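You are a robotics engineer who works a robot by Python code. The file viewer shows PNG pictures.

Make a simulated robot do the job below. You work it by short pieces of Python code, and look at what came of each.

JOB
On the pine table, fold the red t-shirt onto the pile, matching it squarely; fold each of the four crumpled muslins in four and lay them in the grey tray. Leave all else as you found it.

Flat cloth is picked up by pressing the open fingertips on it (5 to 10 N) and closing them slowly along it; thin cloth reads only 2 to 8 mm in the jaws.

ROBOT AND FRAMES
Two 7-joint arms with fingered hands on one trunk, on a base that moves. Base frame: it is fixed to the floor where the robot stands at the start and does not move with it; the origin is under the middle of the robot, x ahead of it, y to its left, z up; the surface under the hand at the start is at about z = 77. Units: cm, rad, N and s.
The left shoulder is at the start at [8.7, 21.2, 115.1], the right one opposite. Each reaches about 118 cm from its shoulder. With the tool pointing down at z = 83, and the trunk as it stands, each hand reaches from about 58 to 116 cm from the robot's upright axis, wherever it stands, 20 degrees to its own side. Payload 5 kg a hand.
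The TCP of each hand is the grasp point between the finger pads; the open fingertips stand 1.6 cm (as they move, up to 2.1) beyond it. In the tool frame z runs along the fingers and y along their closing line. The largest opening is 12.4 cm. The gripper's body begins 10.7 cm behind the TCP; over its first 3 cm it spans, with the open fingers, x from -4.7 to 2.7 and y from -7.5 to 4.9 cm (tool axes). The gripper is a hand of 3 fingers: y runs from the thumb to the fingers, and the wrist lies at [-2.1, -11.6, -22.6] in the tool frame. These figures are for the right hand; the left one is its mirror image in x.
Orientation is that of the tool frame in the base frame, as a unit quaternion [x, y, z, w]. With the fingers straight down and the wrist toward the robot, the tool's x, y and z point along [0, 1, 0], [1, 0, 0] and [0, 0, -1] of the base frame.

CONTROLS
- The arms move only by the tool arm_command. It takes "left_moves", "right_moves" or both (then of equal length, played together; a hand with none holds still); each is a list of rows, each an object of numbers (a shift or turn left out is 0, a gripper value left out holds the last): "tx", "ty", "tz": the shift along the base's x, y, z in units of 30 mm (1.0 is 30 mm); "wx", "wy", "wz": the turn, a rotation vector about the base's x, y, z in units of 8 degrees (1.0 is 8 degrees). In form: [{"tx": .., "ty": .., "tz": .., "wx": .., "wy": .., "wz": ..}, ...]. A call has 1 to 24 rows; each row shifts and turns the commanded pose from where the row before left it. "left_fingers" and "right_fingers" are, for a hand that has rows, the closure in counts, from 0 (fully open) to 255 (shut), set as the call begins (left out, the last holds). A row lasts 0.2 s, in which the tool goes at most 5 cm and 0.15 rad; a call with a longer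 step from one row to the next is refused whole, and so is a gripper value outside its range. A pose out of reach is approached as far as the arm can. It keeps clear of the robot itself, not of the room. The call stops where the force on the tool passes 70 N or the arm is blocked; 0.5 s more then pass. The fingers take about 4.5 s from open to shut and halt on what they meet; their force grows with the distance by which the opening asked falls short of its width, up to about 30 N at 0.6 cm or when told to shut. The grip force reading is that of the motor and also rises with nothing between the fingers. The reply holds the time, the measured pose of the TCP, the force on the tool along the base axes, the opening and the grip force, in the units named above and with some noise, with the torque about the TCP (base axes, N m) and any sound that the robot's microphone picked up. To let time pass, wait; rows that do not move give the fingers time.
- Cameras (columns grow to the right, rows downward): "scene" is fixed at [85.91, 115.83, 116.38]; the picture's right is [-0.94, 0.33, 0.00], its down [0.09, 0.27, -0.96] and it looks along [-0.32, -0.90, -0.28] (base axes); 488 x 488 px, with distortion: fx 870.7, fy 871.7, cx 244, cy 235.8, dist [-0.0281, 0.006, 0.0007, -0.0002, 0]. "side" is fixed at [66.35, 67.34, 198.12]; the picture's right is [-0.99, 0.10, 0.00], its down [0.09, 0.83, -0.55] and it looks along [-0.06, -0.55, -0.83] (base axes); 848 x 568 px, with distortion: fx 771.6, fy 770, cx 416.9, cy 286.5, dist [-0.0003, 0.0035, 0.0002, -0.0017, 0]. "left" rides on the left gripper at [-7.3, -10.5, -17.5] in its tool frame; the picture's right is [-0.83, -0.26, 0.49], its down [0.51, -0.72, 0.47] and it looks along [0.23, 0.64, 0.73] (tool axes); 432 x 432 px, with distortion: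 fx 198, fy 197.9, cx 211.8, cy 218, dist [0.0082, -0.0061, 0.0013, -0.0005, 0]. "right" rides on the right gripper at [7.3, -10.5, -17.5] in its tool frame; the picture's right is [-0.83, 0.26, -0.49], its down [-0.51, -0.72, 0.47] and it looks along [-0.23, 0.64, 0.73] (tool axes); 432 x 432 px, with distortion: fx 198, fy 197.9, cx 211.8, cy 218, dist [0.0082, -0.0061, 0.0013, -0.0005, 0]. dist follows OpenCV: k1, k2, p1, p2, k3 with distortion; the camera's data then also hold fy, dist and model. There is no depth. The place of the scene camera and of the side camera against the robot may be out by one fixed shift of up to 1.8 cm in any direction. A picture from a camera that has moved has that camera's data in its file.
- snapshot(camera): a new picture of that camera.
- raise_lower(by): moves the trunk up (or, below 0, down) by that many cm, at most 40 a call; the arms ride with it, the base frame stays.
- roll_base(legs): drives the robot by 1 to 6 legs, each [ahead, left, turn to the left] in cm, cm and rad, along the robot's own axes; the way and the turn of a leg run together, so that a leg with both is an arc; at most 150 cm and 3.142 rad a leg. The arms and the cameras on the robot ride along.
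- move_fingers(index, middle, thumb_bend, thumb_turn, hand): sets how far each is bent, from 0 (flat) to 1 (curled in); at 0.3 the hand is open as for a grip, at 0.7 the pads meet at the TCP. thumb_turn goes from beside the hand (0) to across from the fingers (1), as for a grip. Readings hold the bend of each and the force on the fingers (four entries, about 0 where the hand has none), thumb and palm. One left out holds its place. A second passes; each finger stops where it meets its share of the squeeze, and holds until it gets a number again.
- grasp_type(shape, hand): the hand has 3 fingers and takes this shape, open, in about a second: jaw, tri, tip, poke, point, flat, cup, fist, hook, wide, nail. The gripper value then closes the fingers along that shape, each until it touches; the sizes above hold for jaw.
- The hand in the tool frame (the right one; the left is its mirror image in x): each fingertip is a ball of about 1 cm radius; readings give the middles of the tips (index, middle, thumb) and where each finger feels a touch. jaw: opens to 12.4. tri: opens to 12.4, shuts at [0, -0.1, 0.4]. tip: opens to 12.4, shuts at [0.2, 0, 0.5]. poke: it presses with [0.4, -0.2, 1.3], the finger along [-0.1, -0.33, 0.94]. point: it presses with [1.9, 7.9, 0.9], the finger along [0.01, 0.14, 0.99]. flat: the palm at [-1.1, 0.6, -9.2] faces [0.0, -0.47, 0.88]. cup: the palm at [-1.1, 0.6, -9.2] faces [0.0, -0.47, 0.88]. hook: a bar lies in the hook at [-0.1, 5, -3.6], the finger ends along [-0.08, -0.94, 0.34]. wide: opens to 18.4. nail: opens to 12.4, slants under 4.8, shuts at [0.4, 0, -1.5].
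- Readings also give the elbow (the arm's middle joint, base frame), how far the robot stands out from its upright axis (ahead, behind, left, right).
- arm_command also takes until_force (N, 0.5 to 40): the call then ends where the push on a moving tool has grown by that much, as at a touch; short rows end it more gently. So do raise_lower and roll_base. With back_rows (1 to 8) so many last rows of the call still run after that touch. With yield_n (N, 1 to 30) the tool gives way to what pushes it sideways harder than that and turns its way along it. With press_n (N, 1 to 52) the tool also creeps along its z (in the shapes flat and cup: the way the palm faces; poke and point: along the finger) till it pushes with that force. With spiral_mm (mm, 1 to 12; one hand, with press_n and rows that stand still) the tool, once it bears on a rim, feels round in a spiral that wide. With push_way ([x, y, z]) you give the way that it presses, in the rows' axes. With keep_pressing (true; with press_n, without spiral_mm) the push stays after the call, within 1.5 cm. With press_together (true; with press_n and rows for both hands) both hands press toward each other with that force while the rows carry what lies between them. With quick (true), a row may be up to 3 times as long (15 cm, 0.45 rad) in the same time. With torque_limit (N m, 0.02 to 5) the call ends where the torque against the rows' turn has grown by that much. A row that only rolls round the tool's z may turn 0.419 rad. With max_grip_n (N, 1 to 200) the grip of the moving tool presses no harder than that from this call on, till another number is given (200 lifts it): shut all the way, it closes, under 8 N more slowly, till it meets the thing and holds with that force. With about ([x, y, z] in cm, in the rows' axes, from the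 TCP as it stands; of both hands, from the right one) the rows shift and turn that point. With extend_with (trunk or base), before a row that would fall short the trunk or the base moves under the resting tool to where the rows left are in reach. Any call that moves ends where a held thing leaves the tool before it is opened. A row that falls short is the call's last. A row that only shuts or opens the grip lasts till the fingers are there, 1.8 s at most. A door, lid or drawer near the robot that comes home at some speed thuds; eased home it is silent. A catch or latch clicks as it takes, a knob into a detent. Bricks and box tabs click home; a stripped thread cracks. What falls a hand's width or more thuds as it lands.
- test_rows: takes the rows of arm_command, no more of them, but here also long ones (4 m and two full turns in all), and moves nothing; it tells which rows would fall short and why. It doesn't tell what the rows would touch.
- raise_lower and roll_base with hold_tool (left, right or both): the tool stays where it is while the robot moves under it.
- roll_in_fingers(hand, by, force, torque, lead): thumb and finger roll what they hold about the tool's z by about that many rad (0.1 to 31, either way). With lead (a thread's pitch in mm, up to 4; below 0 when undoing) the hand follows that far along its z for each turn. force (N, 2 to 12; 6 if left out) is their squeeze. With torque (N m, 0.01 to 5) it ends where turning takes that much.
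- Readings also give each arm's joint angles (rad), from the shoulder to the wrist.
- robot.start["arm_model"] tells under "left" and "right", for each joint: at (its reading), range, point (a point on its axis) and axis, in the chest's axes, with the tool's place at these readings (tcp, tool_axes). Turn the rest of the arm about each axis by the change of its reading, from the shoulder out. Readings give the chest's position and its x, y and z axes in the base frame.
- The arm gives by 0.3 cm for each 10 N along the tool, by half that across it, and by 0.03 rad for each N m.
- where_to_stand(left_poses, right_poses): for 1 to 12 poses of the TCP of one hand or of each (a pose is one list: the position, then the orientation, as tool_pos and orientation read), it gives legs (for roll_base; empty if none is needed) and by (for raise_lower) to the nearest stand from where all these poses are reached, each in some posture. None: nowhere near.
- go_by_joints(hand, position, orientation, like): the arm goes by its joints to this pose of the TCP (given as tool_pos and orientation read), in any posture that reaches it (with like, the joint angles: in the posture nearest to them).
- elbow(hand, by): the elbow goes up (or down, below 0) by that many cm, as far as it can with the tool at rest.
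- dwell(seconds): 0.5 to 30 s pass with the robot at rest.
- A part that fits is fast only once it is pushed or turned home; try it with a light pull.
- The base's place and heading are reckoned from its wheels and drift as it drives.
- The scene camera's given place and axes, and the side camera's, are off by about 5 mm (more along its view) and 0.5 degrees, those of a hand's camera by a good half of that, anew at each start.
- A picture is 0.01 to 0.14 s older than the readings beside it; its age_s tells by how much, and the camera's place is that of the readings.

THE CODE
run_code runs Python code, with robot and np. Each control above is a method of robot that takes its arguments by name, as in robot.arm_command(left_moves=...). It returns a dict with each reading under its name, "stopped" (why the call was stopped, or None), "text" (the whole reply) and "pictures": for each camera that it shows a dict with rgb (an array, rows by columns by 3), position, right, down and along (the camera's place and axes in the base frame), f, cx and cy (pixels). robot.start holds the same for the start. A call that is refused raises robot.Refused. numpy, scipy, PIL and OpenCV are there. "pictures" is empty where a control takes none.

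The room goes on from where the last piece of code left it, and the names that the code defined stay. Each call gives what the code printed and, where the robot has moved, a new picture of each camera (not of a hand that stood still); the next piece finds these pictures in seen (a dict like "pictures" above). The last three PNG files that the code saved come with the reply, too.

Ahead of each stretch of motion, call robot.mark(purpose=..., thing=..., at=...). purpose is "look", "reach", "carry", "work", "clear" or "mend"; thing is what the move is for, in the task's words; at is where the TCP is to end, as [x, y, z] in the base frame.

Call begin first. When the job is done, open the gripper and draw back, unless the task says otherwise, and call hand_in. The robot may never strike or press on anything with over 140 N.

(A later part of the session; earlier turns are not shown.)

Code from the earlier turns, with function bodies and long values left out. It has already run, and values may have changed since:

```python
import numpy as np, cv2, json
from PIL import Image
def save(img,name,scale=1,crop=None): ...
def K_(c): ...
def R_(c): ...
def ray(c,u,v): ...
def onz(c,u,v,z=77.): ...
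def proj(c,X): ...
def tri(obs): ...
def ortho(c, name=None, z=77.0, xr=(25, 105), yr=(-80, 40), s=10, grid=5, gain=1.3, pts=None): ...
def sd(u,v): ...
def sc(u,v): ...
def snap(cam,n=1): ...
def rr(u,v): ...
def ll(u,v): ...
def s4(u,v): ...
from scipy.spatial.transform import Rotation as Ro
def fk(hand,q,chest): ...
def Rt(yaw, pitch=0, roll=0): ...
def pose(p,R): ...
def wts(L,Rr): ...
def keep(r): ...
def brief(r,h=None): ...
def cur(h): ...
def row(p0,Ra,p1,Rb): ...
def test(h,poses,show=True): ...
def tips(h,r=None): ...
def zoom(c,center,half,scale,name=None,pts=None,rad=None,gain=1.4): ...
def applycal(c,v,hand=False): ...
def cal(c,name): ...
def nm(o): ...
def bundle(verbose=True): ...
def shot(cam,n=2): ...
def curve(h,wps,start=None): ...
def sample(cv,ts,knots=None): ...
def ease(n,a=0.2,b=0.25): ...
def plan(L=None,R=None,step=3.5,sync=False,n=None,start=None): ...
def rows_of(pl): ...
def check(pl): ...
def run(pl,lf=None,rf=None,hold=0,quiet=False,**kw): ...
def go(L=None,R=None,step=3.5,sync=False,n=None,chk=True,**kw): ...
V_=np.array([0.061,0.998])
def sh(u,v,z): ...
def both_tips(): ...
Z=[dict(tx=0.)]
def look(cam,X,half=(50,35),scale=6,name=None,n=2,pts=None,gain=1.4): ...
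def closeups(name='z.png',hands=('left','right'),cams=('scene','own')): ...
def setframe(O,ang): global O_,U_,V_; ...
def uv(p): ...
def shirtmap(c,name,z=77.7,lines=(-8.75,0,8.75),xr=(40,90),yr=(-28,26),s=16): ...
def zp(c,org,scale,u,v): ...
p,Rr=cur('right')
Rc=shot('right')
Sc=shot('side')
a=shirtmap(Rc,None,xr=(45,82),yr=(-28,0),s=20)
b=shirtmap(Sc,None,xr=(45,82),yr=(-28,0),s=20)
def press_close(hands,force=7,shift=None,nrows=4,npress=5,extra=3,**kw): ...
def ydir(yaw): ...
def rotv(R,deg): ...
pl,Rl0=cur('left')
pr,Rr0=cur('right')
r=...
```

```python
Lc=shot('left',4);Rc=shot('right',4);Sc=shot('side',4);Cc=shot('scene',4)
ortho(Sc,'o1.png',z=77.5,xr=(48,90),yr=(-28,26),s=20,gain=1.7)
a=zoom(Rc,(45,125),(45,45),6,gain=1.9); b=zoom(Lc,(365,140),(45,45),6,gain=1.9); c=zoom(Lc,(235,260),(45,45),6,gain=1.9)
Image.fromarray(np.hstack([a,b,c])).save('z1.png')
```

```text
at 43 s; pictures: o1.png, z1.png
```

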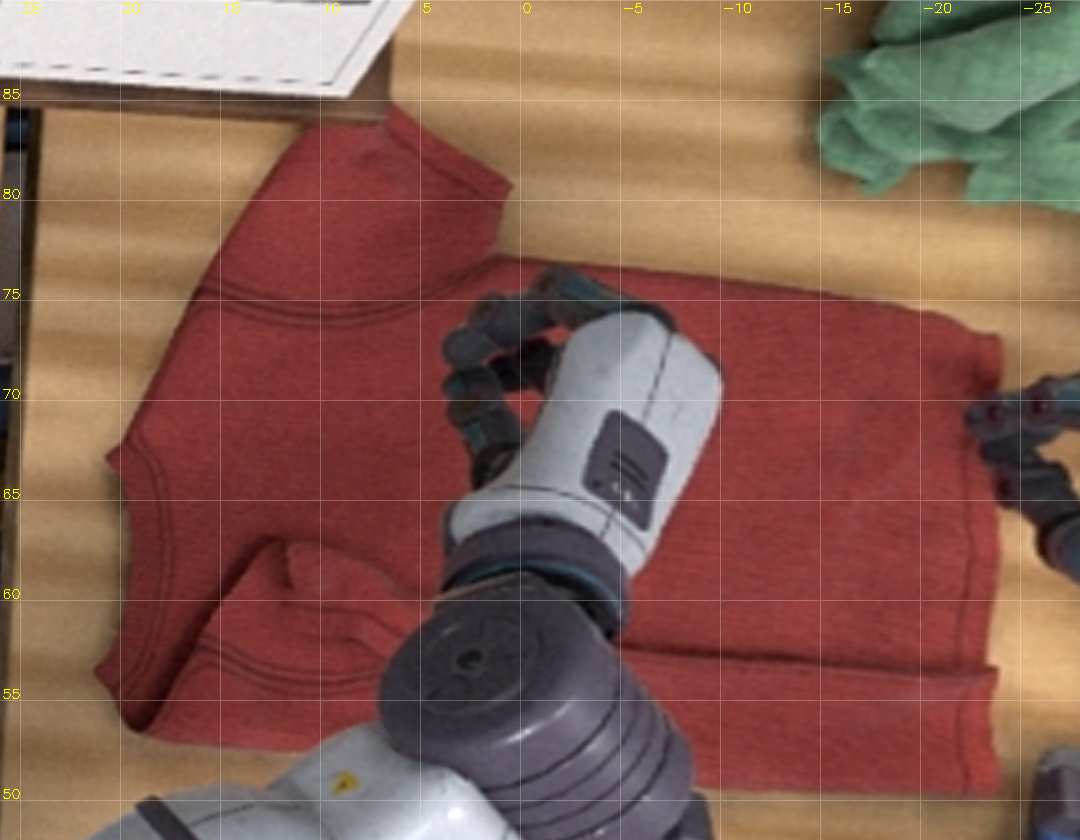

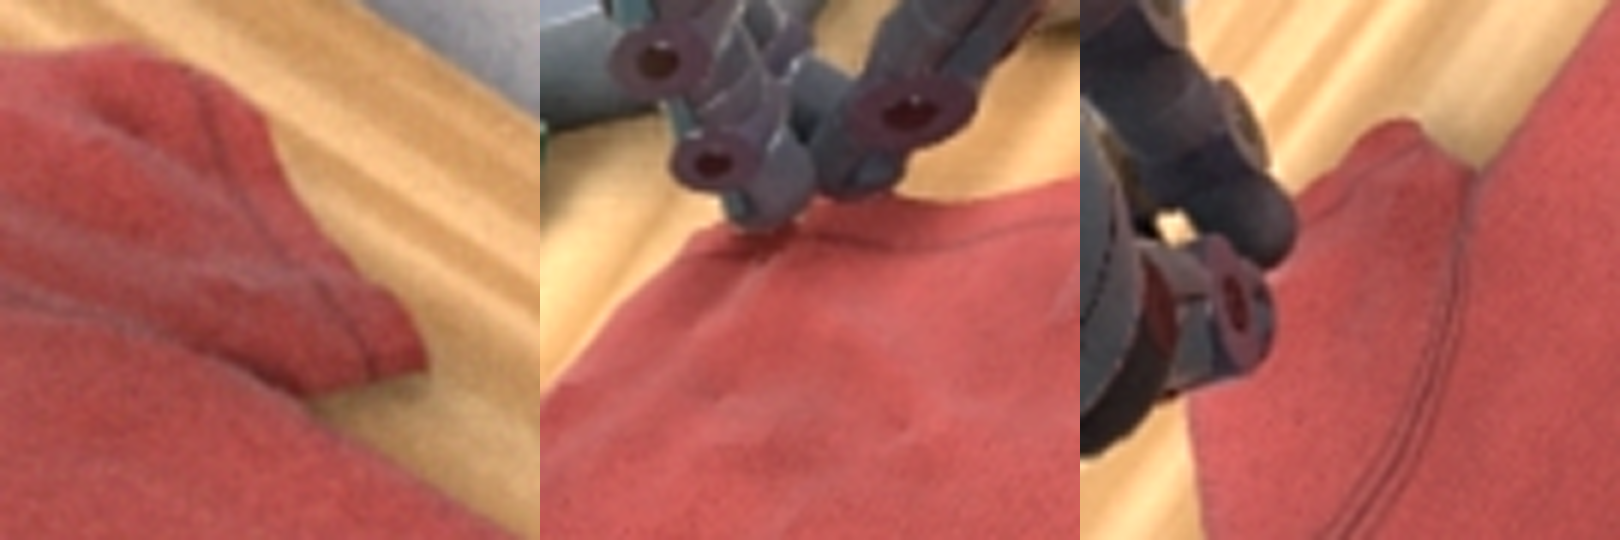

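```python
robot.mark(purpose='mend',thing='red t-shirt (grip far edge anew)',at=[82.2,7.3,78.5])
r=go(L=[(78,7.6,85),((82.2,7.3,81.3),Rt(-34,0.5))],R=[((72.2,-21.4,81.0),Rt(-4,1.3))],lf=187,rf=200,step=2.5,hold=1)
def tipmap(h,z=77.4,half=9,s=30,cams=None,c0=None,gain=1.6):
    p=cur(h)[0] if c0 is None else c0; x,y=round(p[0]),round(p[1])
    return np.hstack([ortho(shot(c),z=z,xr=(x-half,x+half),yr=(y-half,y+half),s=s,pts=tips(h),gain=gain) for c in (cams or [h,'side'])])
Image.fromarray(np.vstack([tipmap('left',s=25),tipmap('right',s=25)])).save('o1.png')
```

```text
t=45.1 stop=None 
 l p=[82.13, 7.29, 81.3] F=[-0.3, 0.3, 0.2] open=3.50 gf=0.2 ff=[0.0, 0.0, 0.0, 0.0, 0.1, 0.0] elb=[35.0, 38.0, 105.0] 
 r p=[72.2, -21.31, 81.07] F=[-0.2, 0.1, -0.2] open=2.57 gf=0.1 ff=[0.0, 0.1, 0.0, 0.1, 0.0, 0.0] elb=[24.0, -48.0, 103.0]
at 45 s; pictures: scene, right, left, side, o1.png
```

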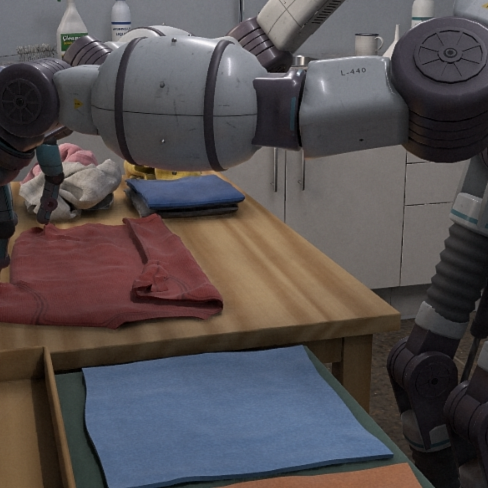

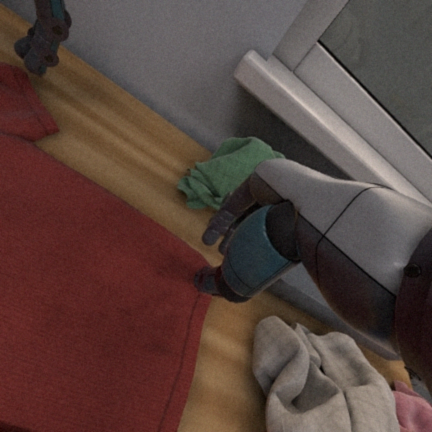

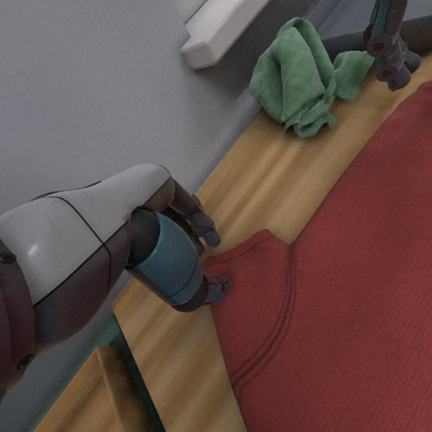

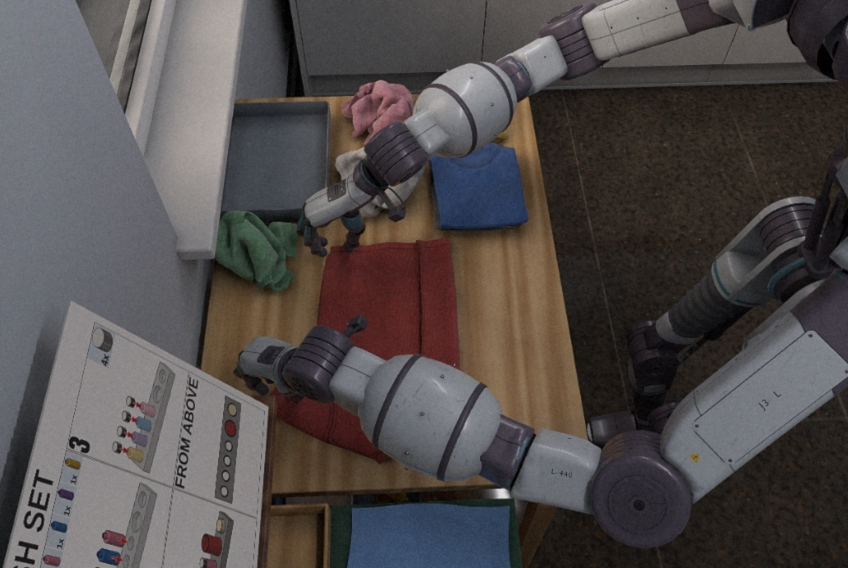

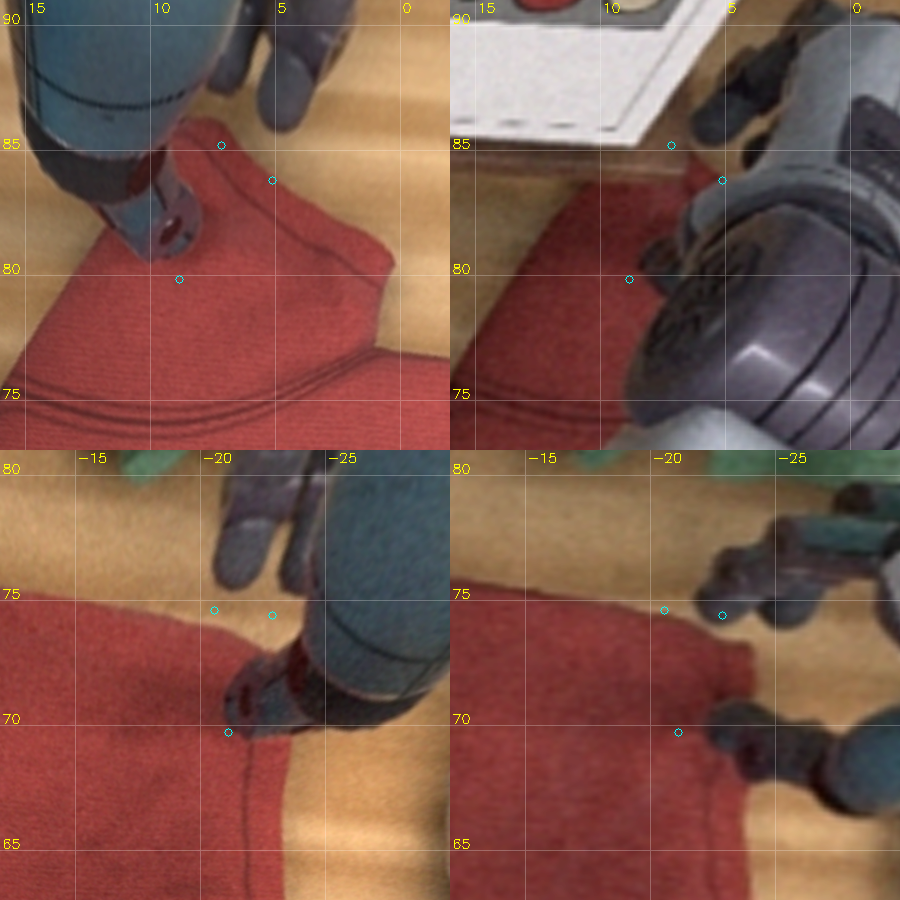

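```python
r=go(L=[((82.0,7.4,78.9),Rt(-34,0.5))],R=[((71.5,-21.2,79.3),Rt(-4,1.3))],step=1.5,chk=False,quiet=True)
r=press_close(['left','right'],7,{'left':-1.8*ydir(-34),'right':-1.5*ydir(-4)},nrows=6,npress=4,extra=2)
pl,Rl0=cur('left');pr,Rr0=cur('right'); print(uv(pl),uv(pr))
r=go(L=[(pl+[-0.7,0,2.2],Rl0)],R=[(pr+[-0.4,0,1.8],Rr0)],n=4,chk=False,hold=1)
print(r['left_fingertips'],r['right_fingertips'])
closeups(cams=('own',))
```

```text
t=47.2 stop=None 
 l p=[82.0, 7.41, 78.47] F=[-0.6, 0.6, 9.4] open=3.30 gf=0.0 ff=[0.1, 0.0, 0.0, 0.1, 0.1, 0.1] elb=[35.0, 37.0, 105.0] 
 r p=[71.44, -21.25, 78.77] F=[-0.4, 0.9, 7.1] open=2.81 gf=0.0 ff=[0.0, 0.0, 0.0, 0.0, 0.0, 0.1] elb=[23.0, -47.0, 102.0]
t=49.3 stop=None 
 l p=[80.54, 8.29, 78.52] F=[-1.4, -1.0, 8.7] open=0.00 gf=29.7 ff=[0.0, 0.1, 0.1, 0.0, 0.0, 0.0] elb=[34.0, 38.0, 104.0] 
 r p=[69.99, -21.11, 78.8] F=[0.0, 1.4, 6.8] open=0.00 gf=30.0 ff=[0.0, 0.0, 0.1, 0.0, 0.0, 0.0] elb=[22.0, -48.0, 102.0]
left [[-0.79, 0.71, 0.61], [1.57, 0.53, 0.37], [0.12, -1.1, 0.41]]
right [[0.99, 0.35, 0.5], [-1.64, 0.43, 0.35], [-0.2, -0.94, 0.33]]
[19.77 32.93] [11.27  2.87]
t=51.4 stop=None 
 l p=[79.88, 8.44, 80.33] F=[-0.3, -0.1, 0.2] open=0.00 gf=30.3 ff=[0.1, 0.0, 0.0, 0.0, 0.1, 0.0] elb=[33.0, 39.0, 104.0] 
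 r p=[69.62, -21.21, 80.22] F=[-0.1, 0.9, -0.3] open=0.00 gf=29.9 ff=[0.0, 0.0, 0.0, 0.0, 0.1, 0.0] elb=[22.0, -49.0, 102.0]
[[-0.78, 0.57, 0.58], [1.57, 0.53, 0.37], [0.11, -0.94, 0.42]] [[0.99, 0.35, 0.5], [-1.64, 0.43, 0.35], [-0.04, -0.99, 0.45]]
at 52 s; pictures: scene, right, left, side, z.png
```

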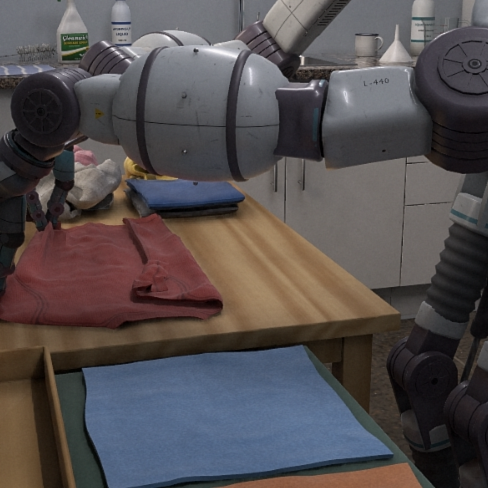

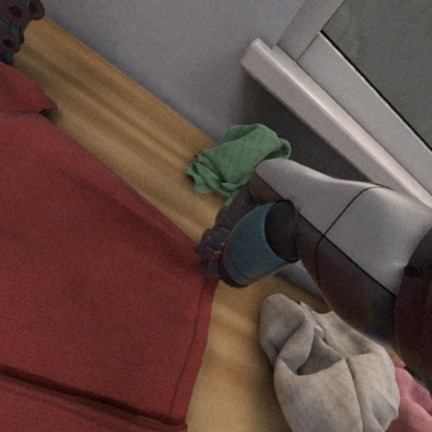

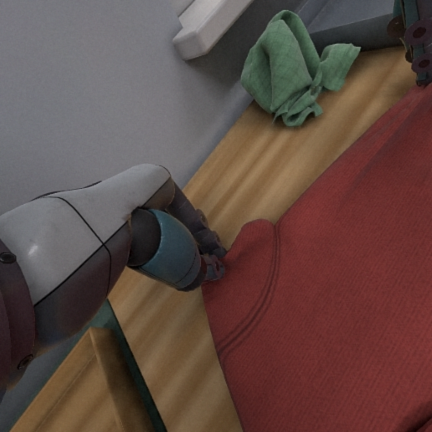

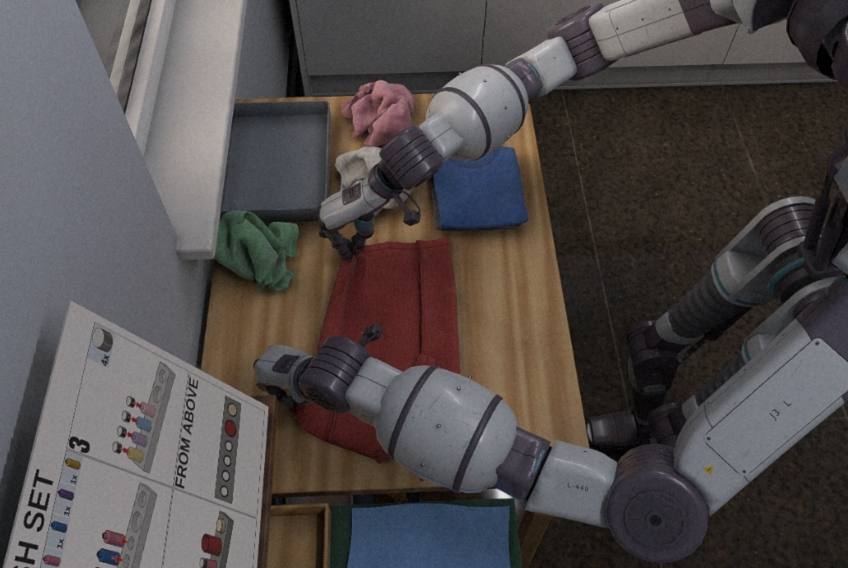

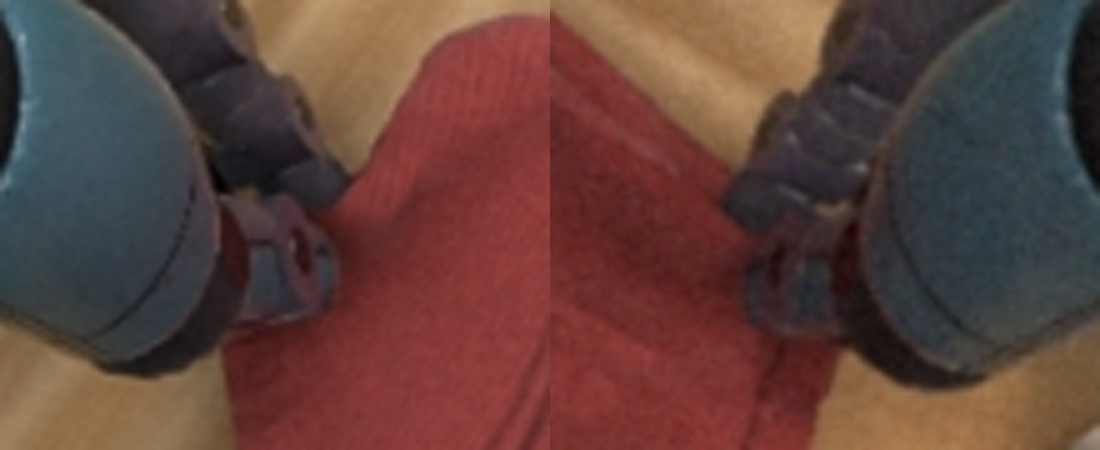

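```python
robot.mark(purpose='work',thing='red t-shirt (fold far side in)',at=sh(-0.1,32.9,81.8).tolist())
r=go(L=[sh(15.5,32.9,84.3),(sh(9.0,32.9,87.3),rotv(Rl0,12)),sh(3.5,32.9,85.3),(sh(0.0,32.9,81.9),rotv(Rl0,25))],
     R=[sh(10.2,2.7,80.9),(sh(9.0,2.7,81.3),rotv(Rr0,10)),sh(7.8,2.7,81.1),(sh(6.9,2.7,80.6),rotv(Rr0,15))],step=2.0,sync=True,hold=1)
Lc=shot('left');Rc=shot('right');Sc=shot('side');Cc=shot('scene')
a=shirtmap(Sc,None,xr=(48,76),lines=(-8.5,8.9));b=shirtmap(Lc,None,xr=(48,76),lines=(-8.5,8.9))
Image.fromarray(np.vstack([a,b])).save('o1.png')
zoom(Cc,(120,265),(120,75),4.5,'z1.png')
```

```text
t=55.7 stop=None 
 l p=[60.77, 9.55, 81.86] F=[-0.1, 0.0, 0.2] open=0.00 gf=30.2 ff=[0.1, 0.0, 0.1, 0.0, 0.1, 0.0] elb=[11.0, 49.0, 98.0] 
 r p=[65.69, -20.97, 80.61] F=[-0.3, 1.0, 0.2] open=0.00 gf=29.8 ff=[0.0, 0.0, 0.0, 0.1, 0.0, 0.0] elb=[15.0, -50.0, 100.0]
z1.png origin 0 190 scale 4.5
at 56 s; pictures: scene, right, left, side, o1.png, z1.png
```

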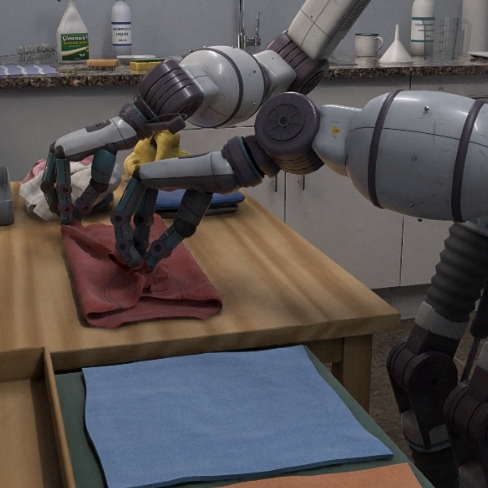

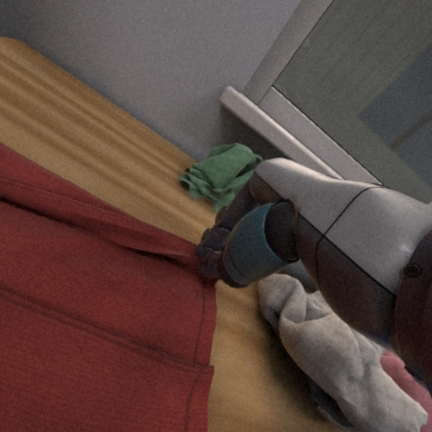

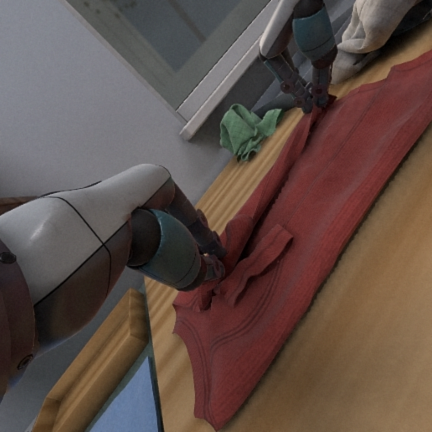

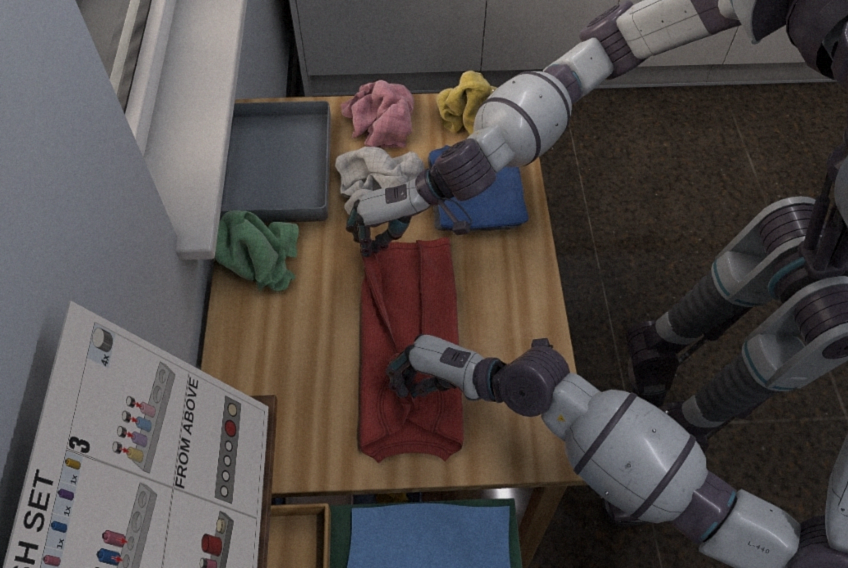

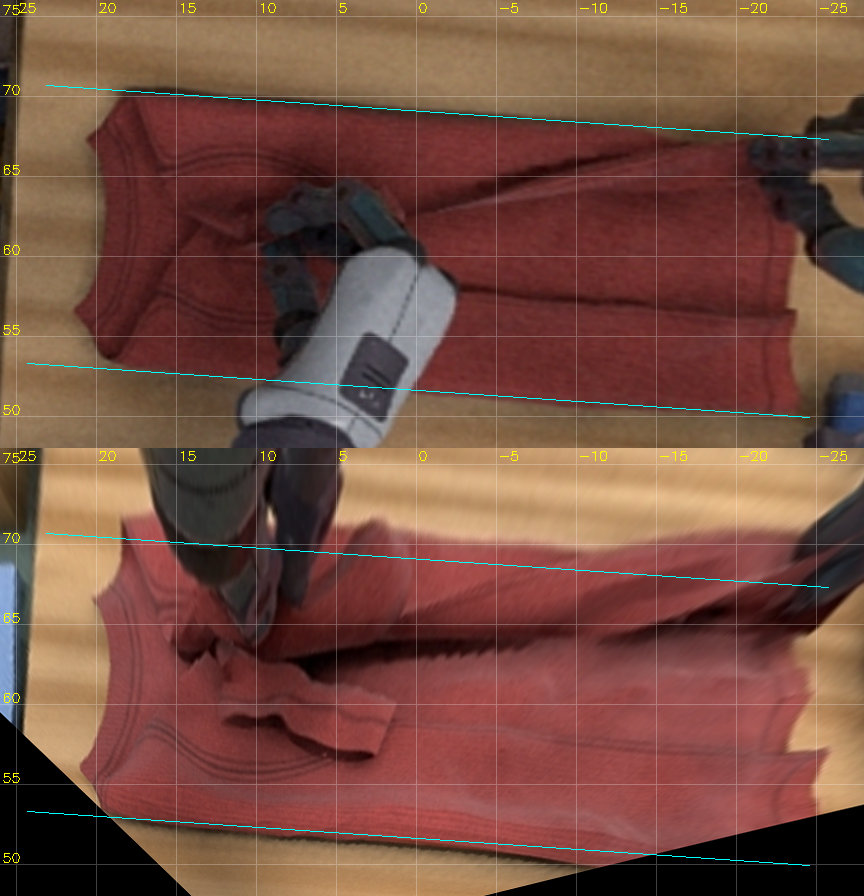

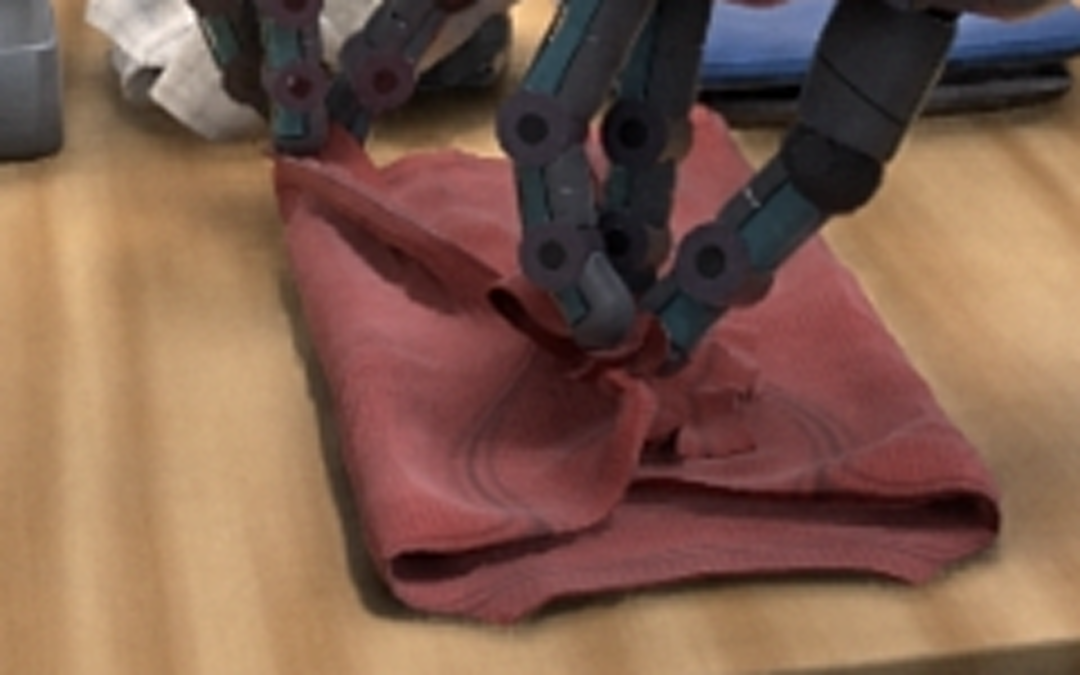

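```python
r=go(L=[(sh(0.3,32.9,81.5),rotv(Rl0,5))],R=[(sh(7.3,2.7,80.2),rotv(Rr0,0))],n=6,hold=1,lf=205,rf=205,chk=False)
Lc=shot('left');Rc=shot('right');Cc=shot('scene')
a=zoom(Cc,(120,255),(80,60),4.5); b=zoom(Rc,(180,260),(60,60),4.5,gain=1.8)
Image.fromarray(np.hstack([a,b])).save('z1.png')
```

```text
t=57.4 stop=None 
 l p=[61.15, 9.56, 81.54] F=[-0.2, 0.3, 0.0] open=2.51 gf=0.1 ff=[0.0, 0.1, 0.0, 0.0, 0.1, 0.0] elb=[19.0, 50.0, 102.0] 
 r p=[65.95, -20.99, 80.2] F=[-0.1, 0.3, -0.2] open=2.61 gf=0.1 ff=[0.1, 0.1, 0.0, 0.0, 0.0, 0.0] elb=[19.0, -50.0, 102.0]
at 57 s; pictures: scene, right, left, side, z1.png
```

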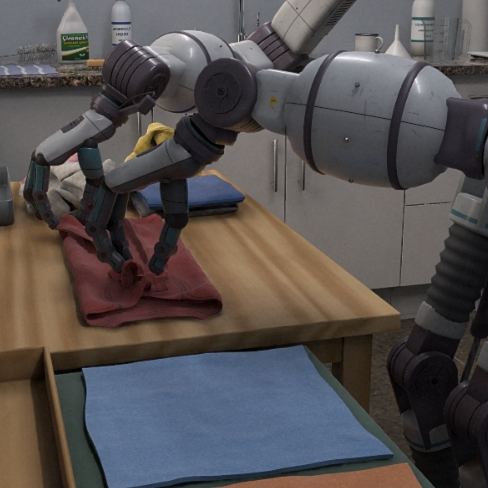

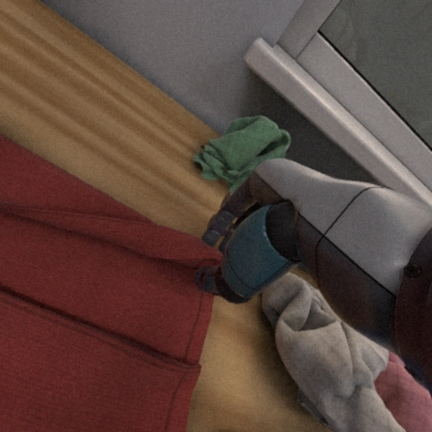

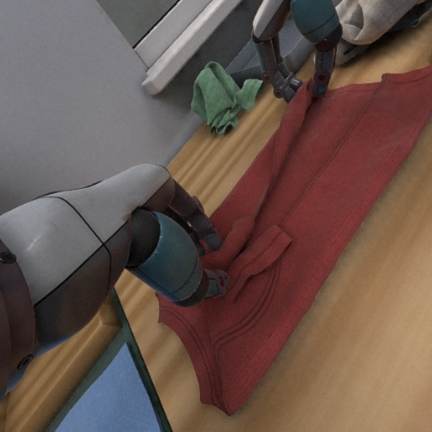

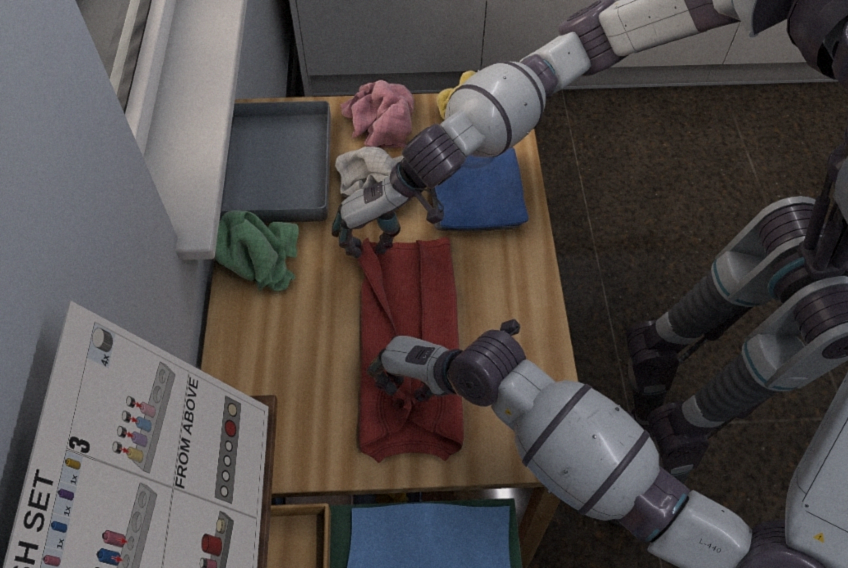

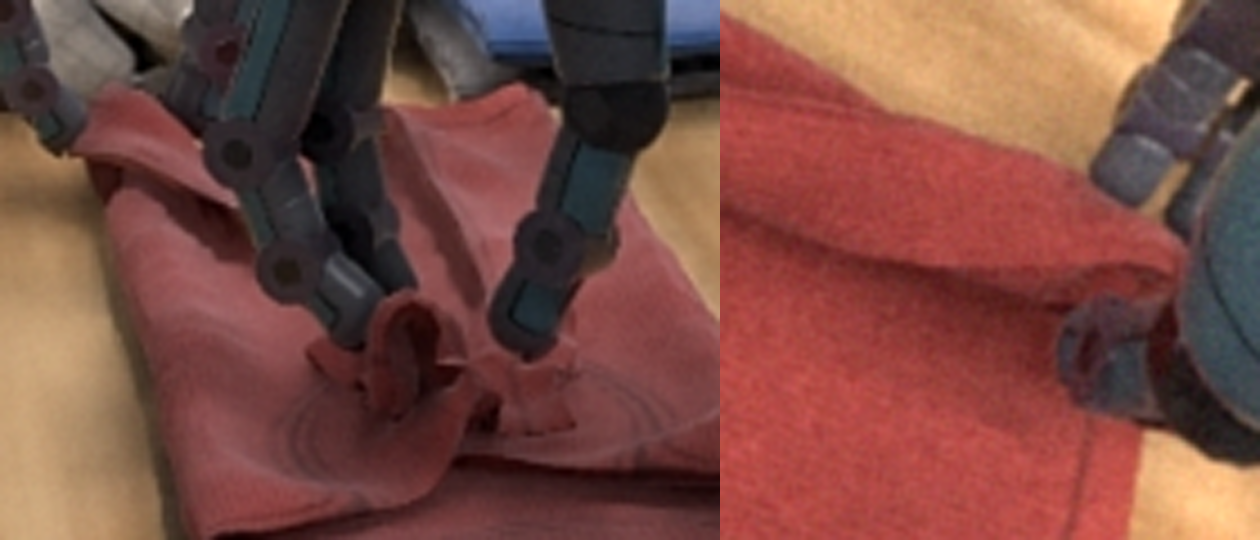

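```python
r=go(L=[(sh(-3.0,33.4,81.2),rotv(Rl0,-6)),(sh(-8.0,33.6,81.4),rotv(Rl0,-10))],R=[(sh(4,2.3,80.0),rotv(Rr0,-8)),(sh(-1.0,2.0,80.0),rotv(Rr0,-10))],step=1.0,sync=True,hold=1,chk=False)
Lc=shot('left');Rc=shot('right');Cc=shot('scene');Sc=shot('side')
a=zoom(Cc,(140,265),(90,65),4.5); b=zoom(Rc,(180,230),(65,65),4.5,gain=1.8)
Image.fromarray(np.hstack([a,b])).save('z1.png')
a=shirtmap(Sc,'o1.png',xr=(48,74),lines=(-8.5,8.9),s=20)
```

```text
t=60.9 stop=None 
 l p=[52.92, 10.89, 81.37] F=[0.2, 0.3, 0.0] open=2.51 gf=0.0 ff=[0.1, 0.0, 0.0, 0.0, 0.0, 0.0] elb=[19.0, 52.0, 103.0] 
 r p=[57.74, -21.12, 79.95] F=[0.0, 0.6, 0.1] open=2.38 gf=0.0 ff=[0.0, 0.1, 0.0, 0.0, 0.0, 0.1] elb=[17.0, -52.0, 103.0]
at 61 s; pictures: scene, right, left, side, z1.png, o1.png
```

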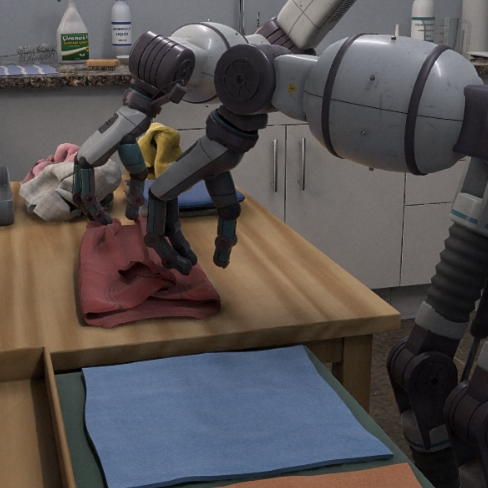

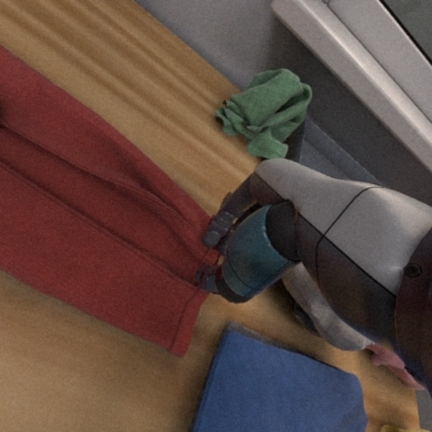

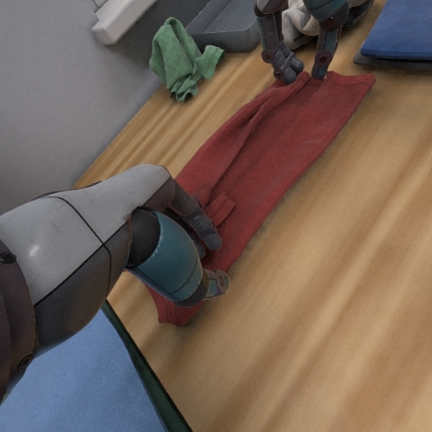

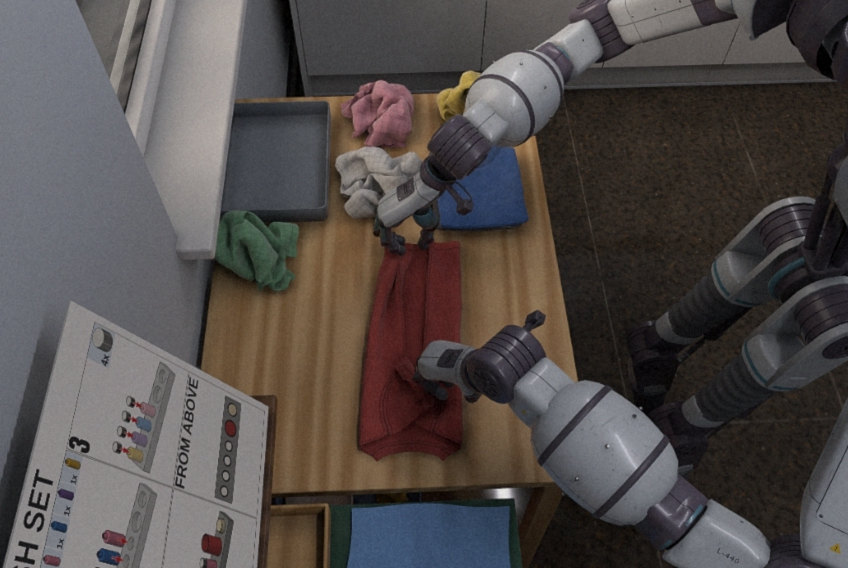

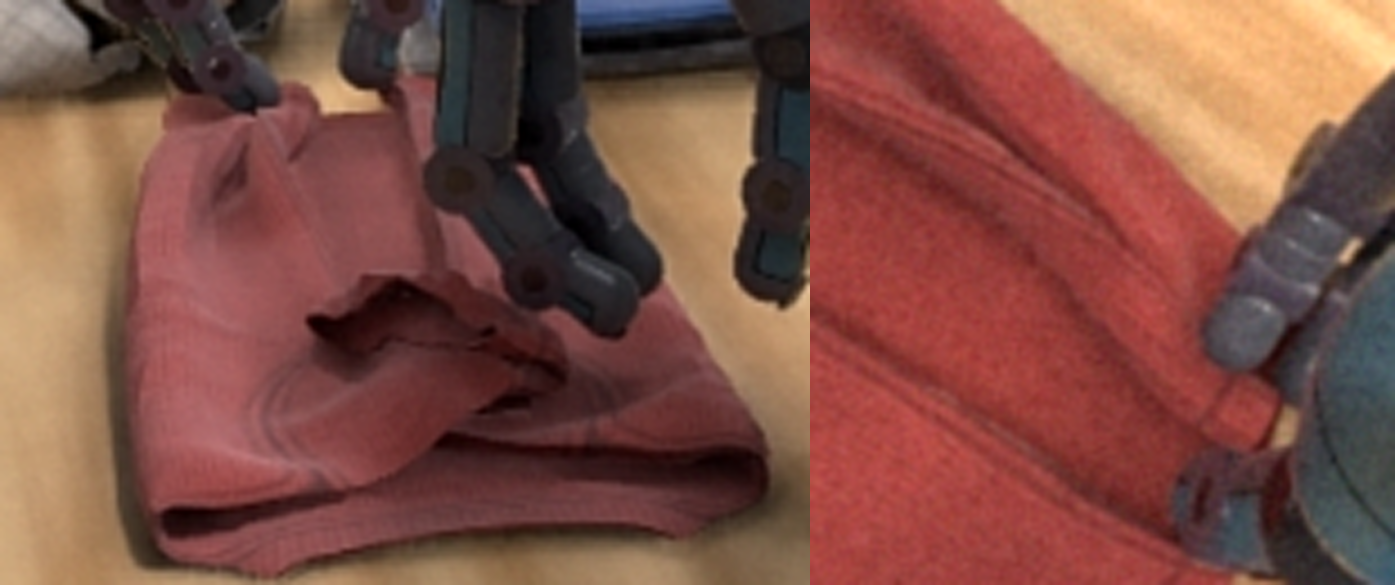

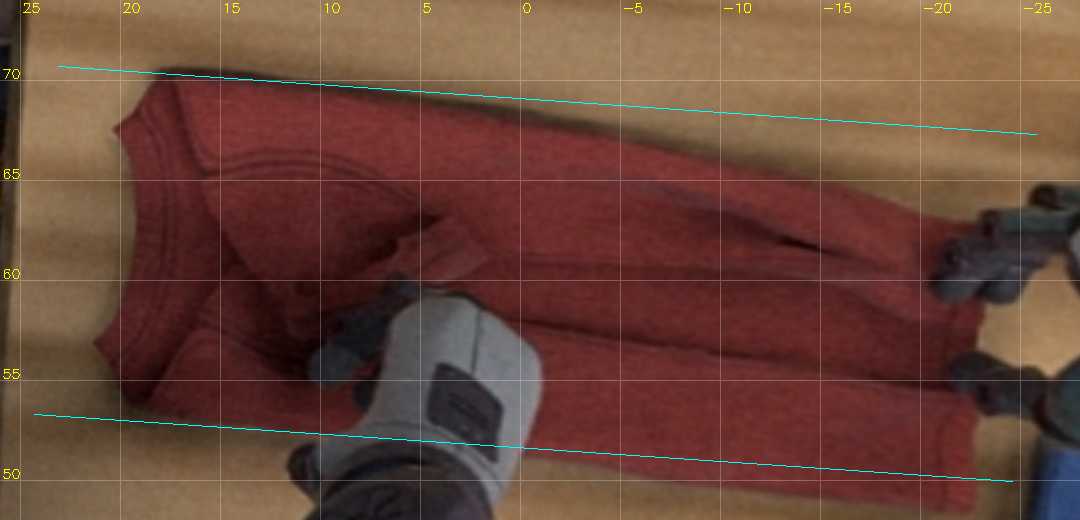

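```python
setframe((57.1,-23.0),6.7)
robot.mark(purpose='mend',thing='red t-shirt (far flap dragged too far in)',at=[64.0,-21.3,80.7])
pr,Rr=cur('right')
r=go(R=[(pr+[1.5,-0.1,-0.2],Rt(-5,-3))],n=5,hold=2,rf=255,chk=False)
pl,Rl=cur('left')
r=go(L=[pl+[1,0,2.5],(pl+[6,0.5,4.0],Rt(-10,0))],R=[(62.5,-21.2,81.8),((66.6,-21.5,81.0),Rt(-6,0))],step=1.5,sync=True,hold=1,chk=False)
Lc=shot('left');Rc=shot('right');Cc=shot('scene');Sc=shot('side')
a=zoom(Cc,(140,265),(90,65),4.5); b=zoom(Lc,(235,280),(65,65),4.5,gain=1.8)
Image.fromarray(np.hstack([a,b])).save('z1.png')
a=shirtmap(Sc,'o1.png',xr=(46,74),lines=(-8.7,8.7),s=20)
```

```text
t=63.1 stop=None 
 r p=[59.18, -21.27, 79.85] F=[-0.7, 0.2, 0.4] open=0.00 gf=30.5 ff=[0.0, 0.0, 0.0, 0.0, 0.0, 0.0] elb=[16.0, -52.0, 102.0]
t=66.0 stop=None 
 l p=[58.93, 11.43, 85.39] F=[-0.1, 0.3, 0.0] open=2.51 gf=0.0 ff=[0.0, 0.0, 0.0, 0.0, 0.0, 0.0] elb=[19.0, 48.0, 100.0] 
 r p=[66.6, -21.44, 80.95] F=[-0.6, 0.2, -0.2] open=0.00 gf=3.3 ff=[0.0, 0.0, 0.0, 0.0, 0.0, 0.1] elb=[20.0, -50.0, 102.0]
at 66 s; pictures: scene, right, left, side, z1.png, o1.png
```

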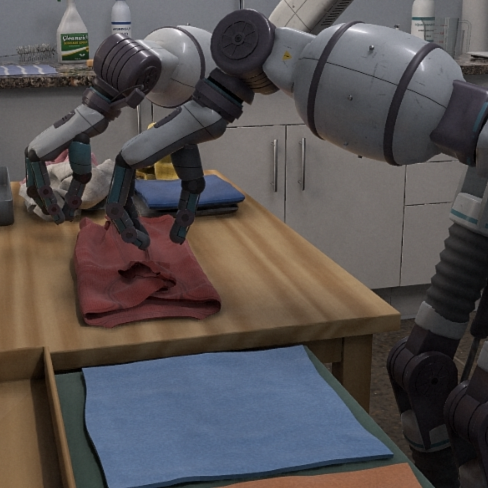

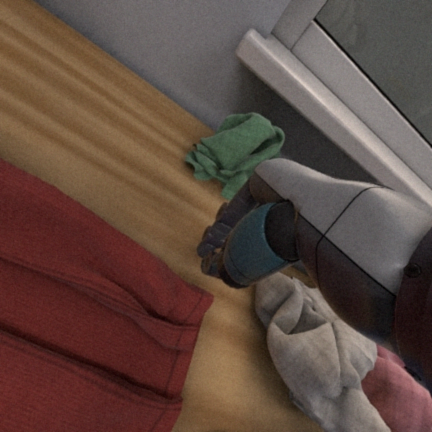

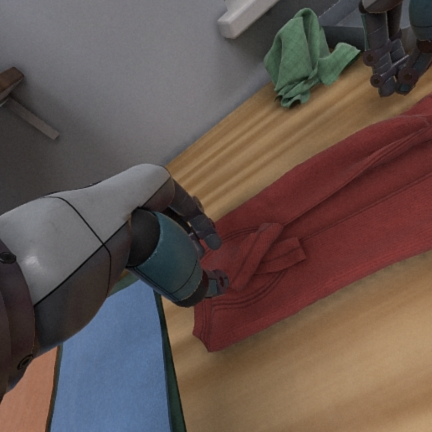

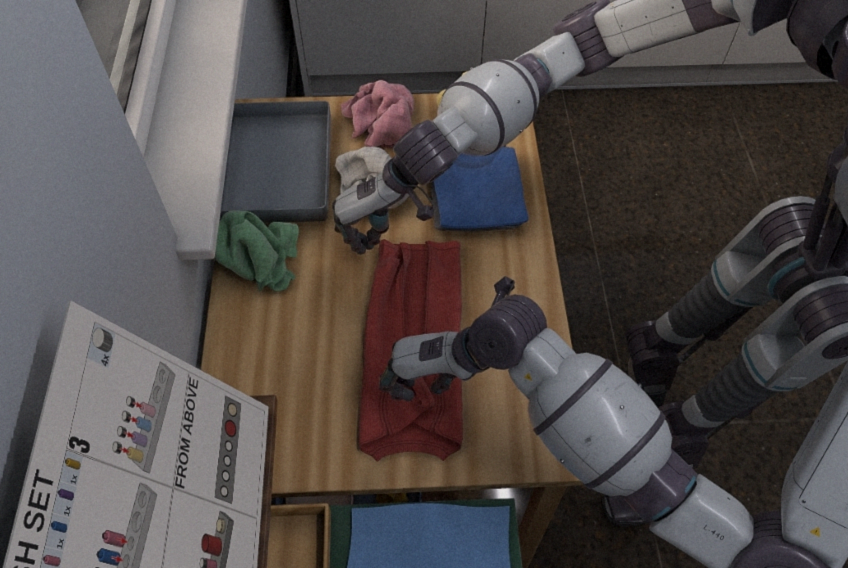

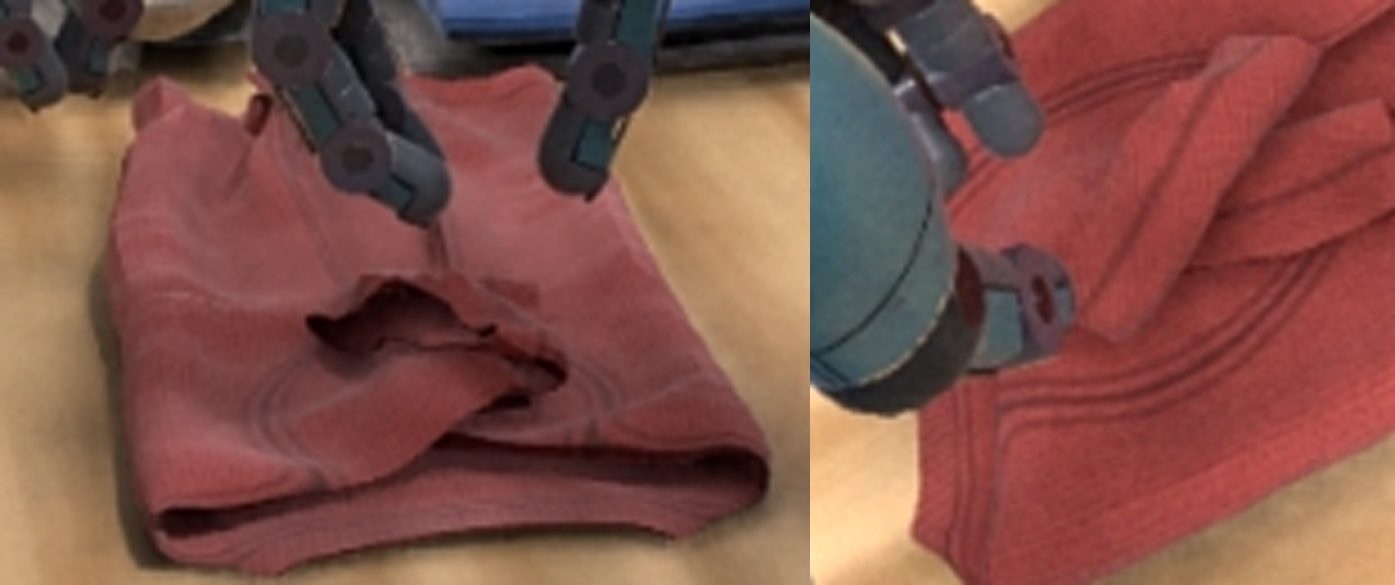

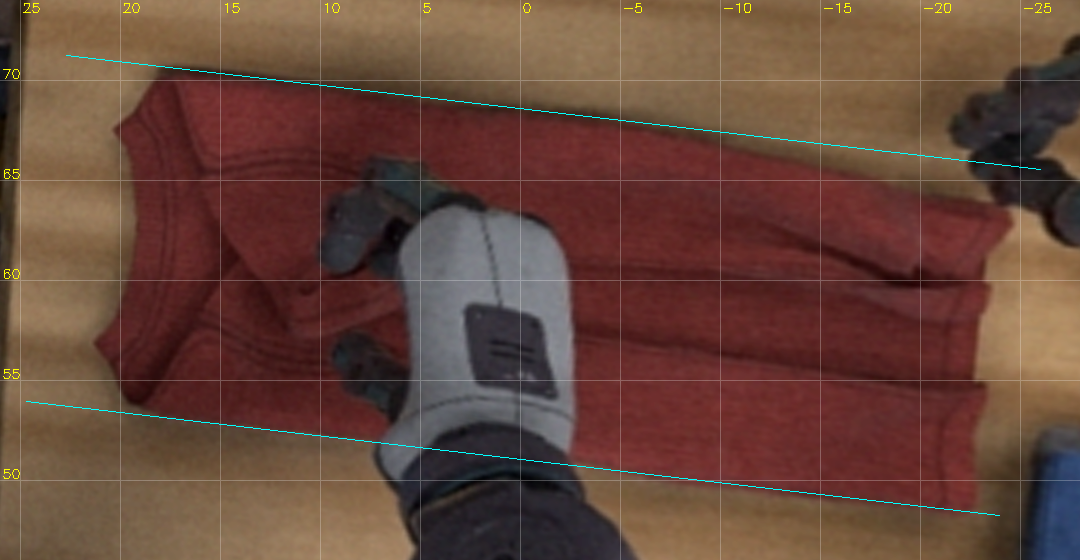

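```python
Lc=shot('left',4);Rc=shot('right',4);Cc=shot('scene',4);Sc=shot('side',4)
a=zoom(Rc,(170,320),(55,50),6,'a.png',gain=2.0); b=zoom(Sc,(398,260),(28,25),12,'a.png',gain=2.0); c=zoom(Cc,(100,228),(28,25),12,'a.png',gain=1.6)
Image.fromarray(np.hstack([a,b,c])).save('z1.png')
a=zoom(Lc,(255,260),(55,50),6,'a.png',gain=1.8); b=zoom(Cc,(145,272),(40,30),10,'a.png',gain=1.8)
Image.fromarray(np.hstack([a,b])).save('z2.png')
import os; os.remove('a.png')
```

```text
a.png origin 115 270 scale 6
a.png origin 370 235 scale 12
a.png origin 72 203 scale 12
a.png origin 200 210 scale 6
a.png origin 105 242 scale 10
at 66 s; pictures: z2.png
```

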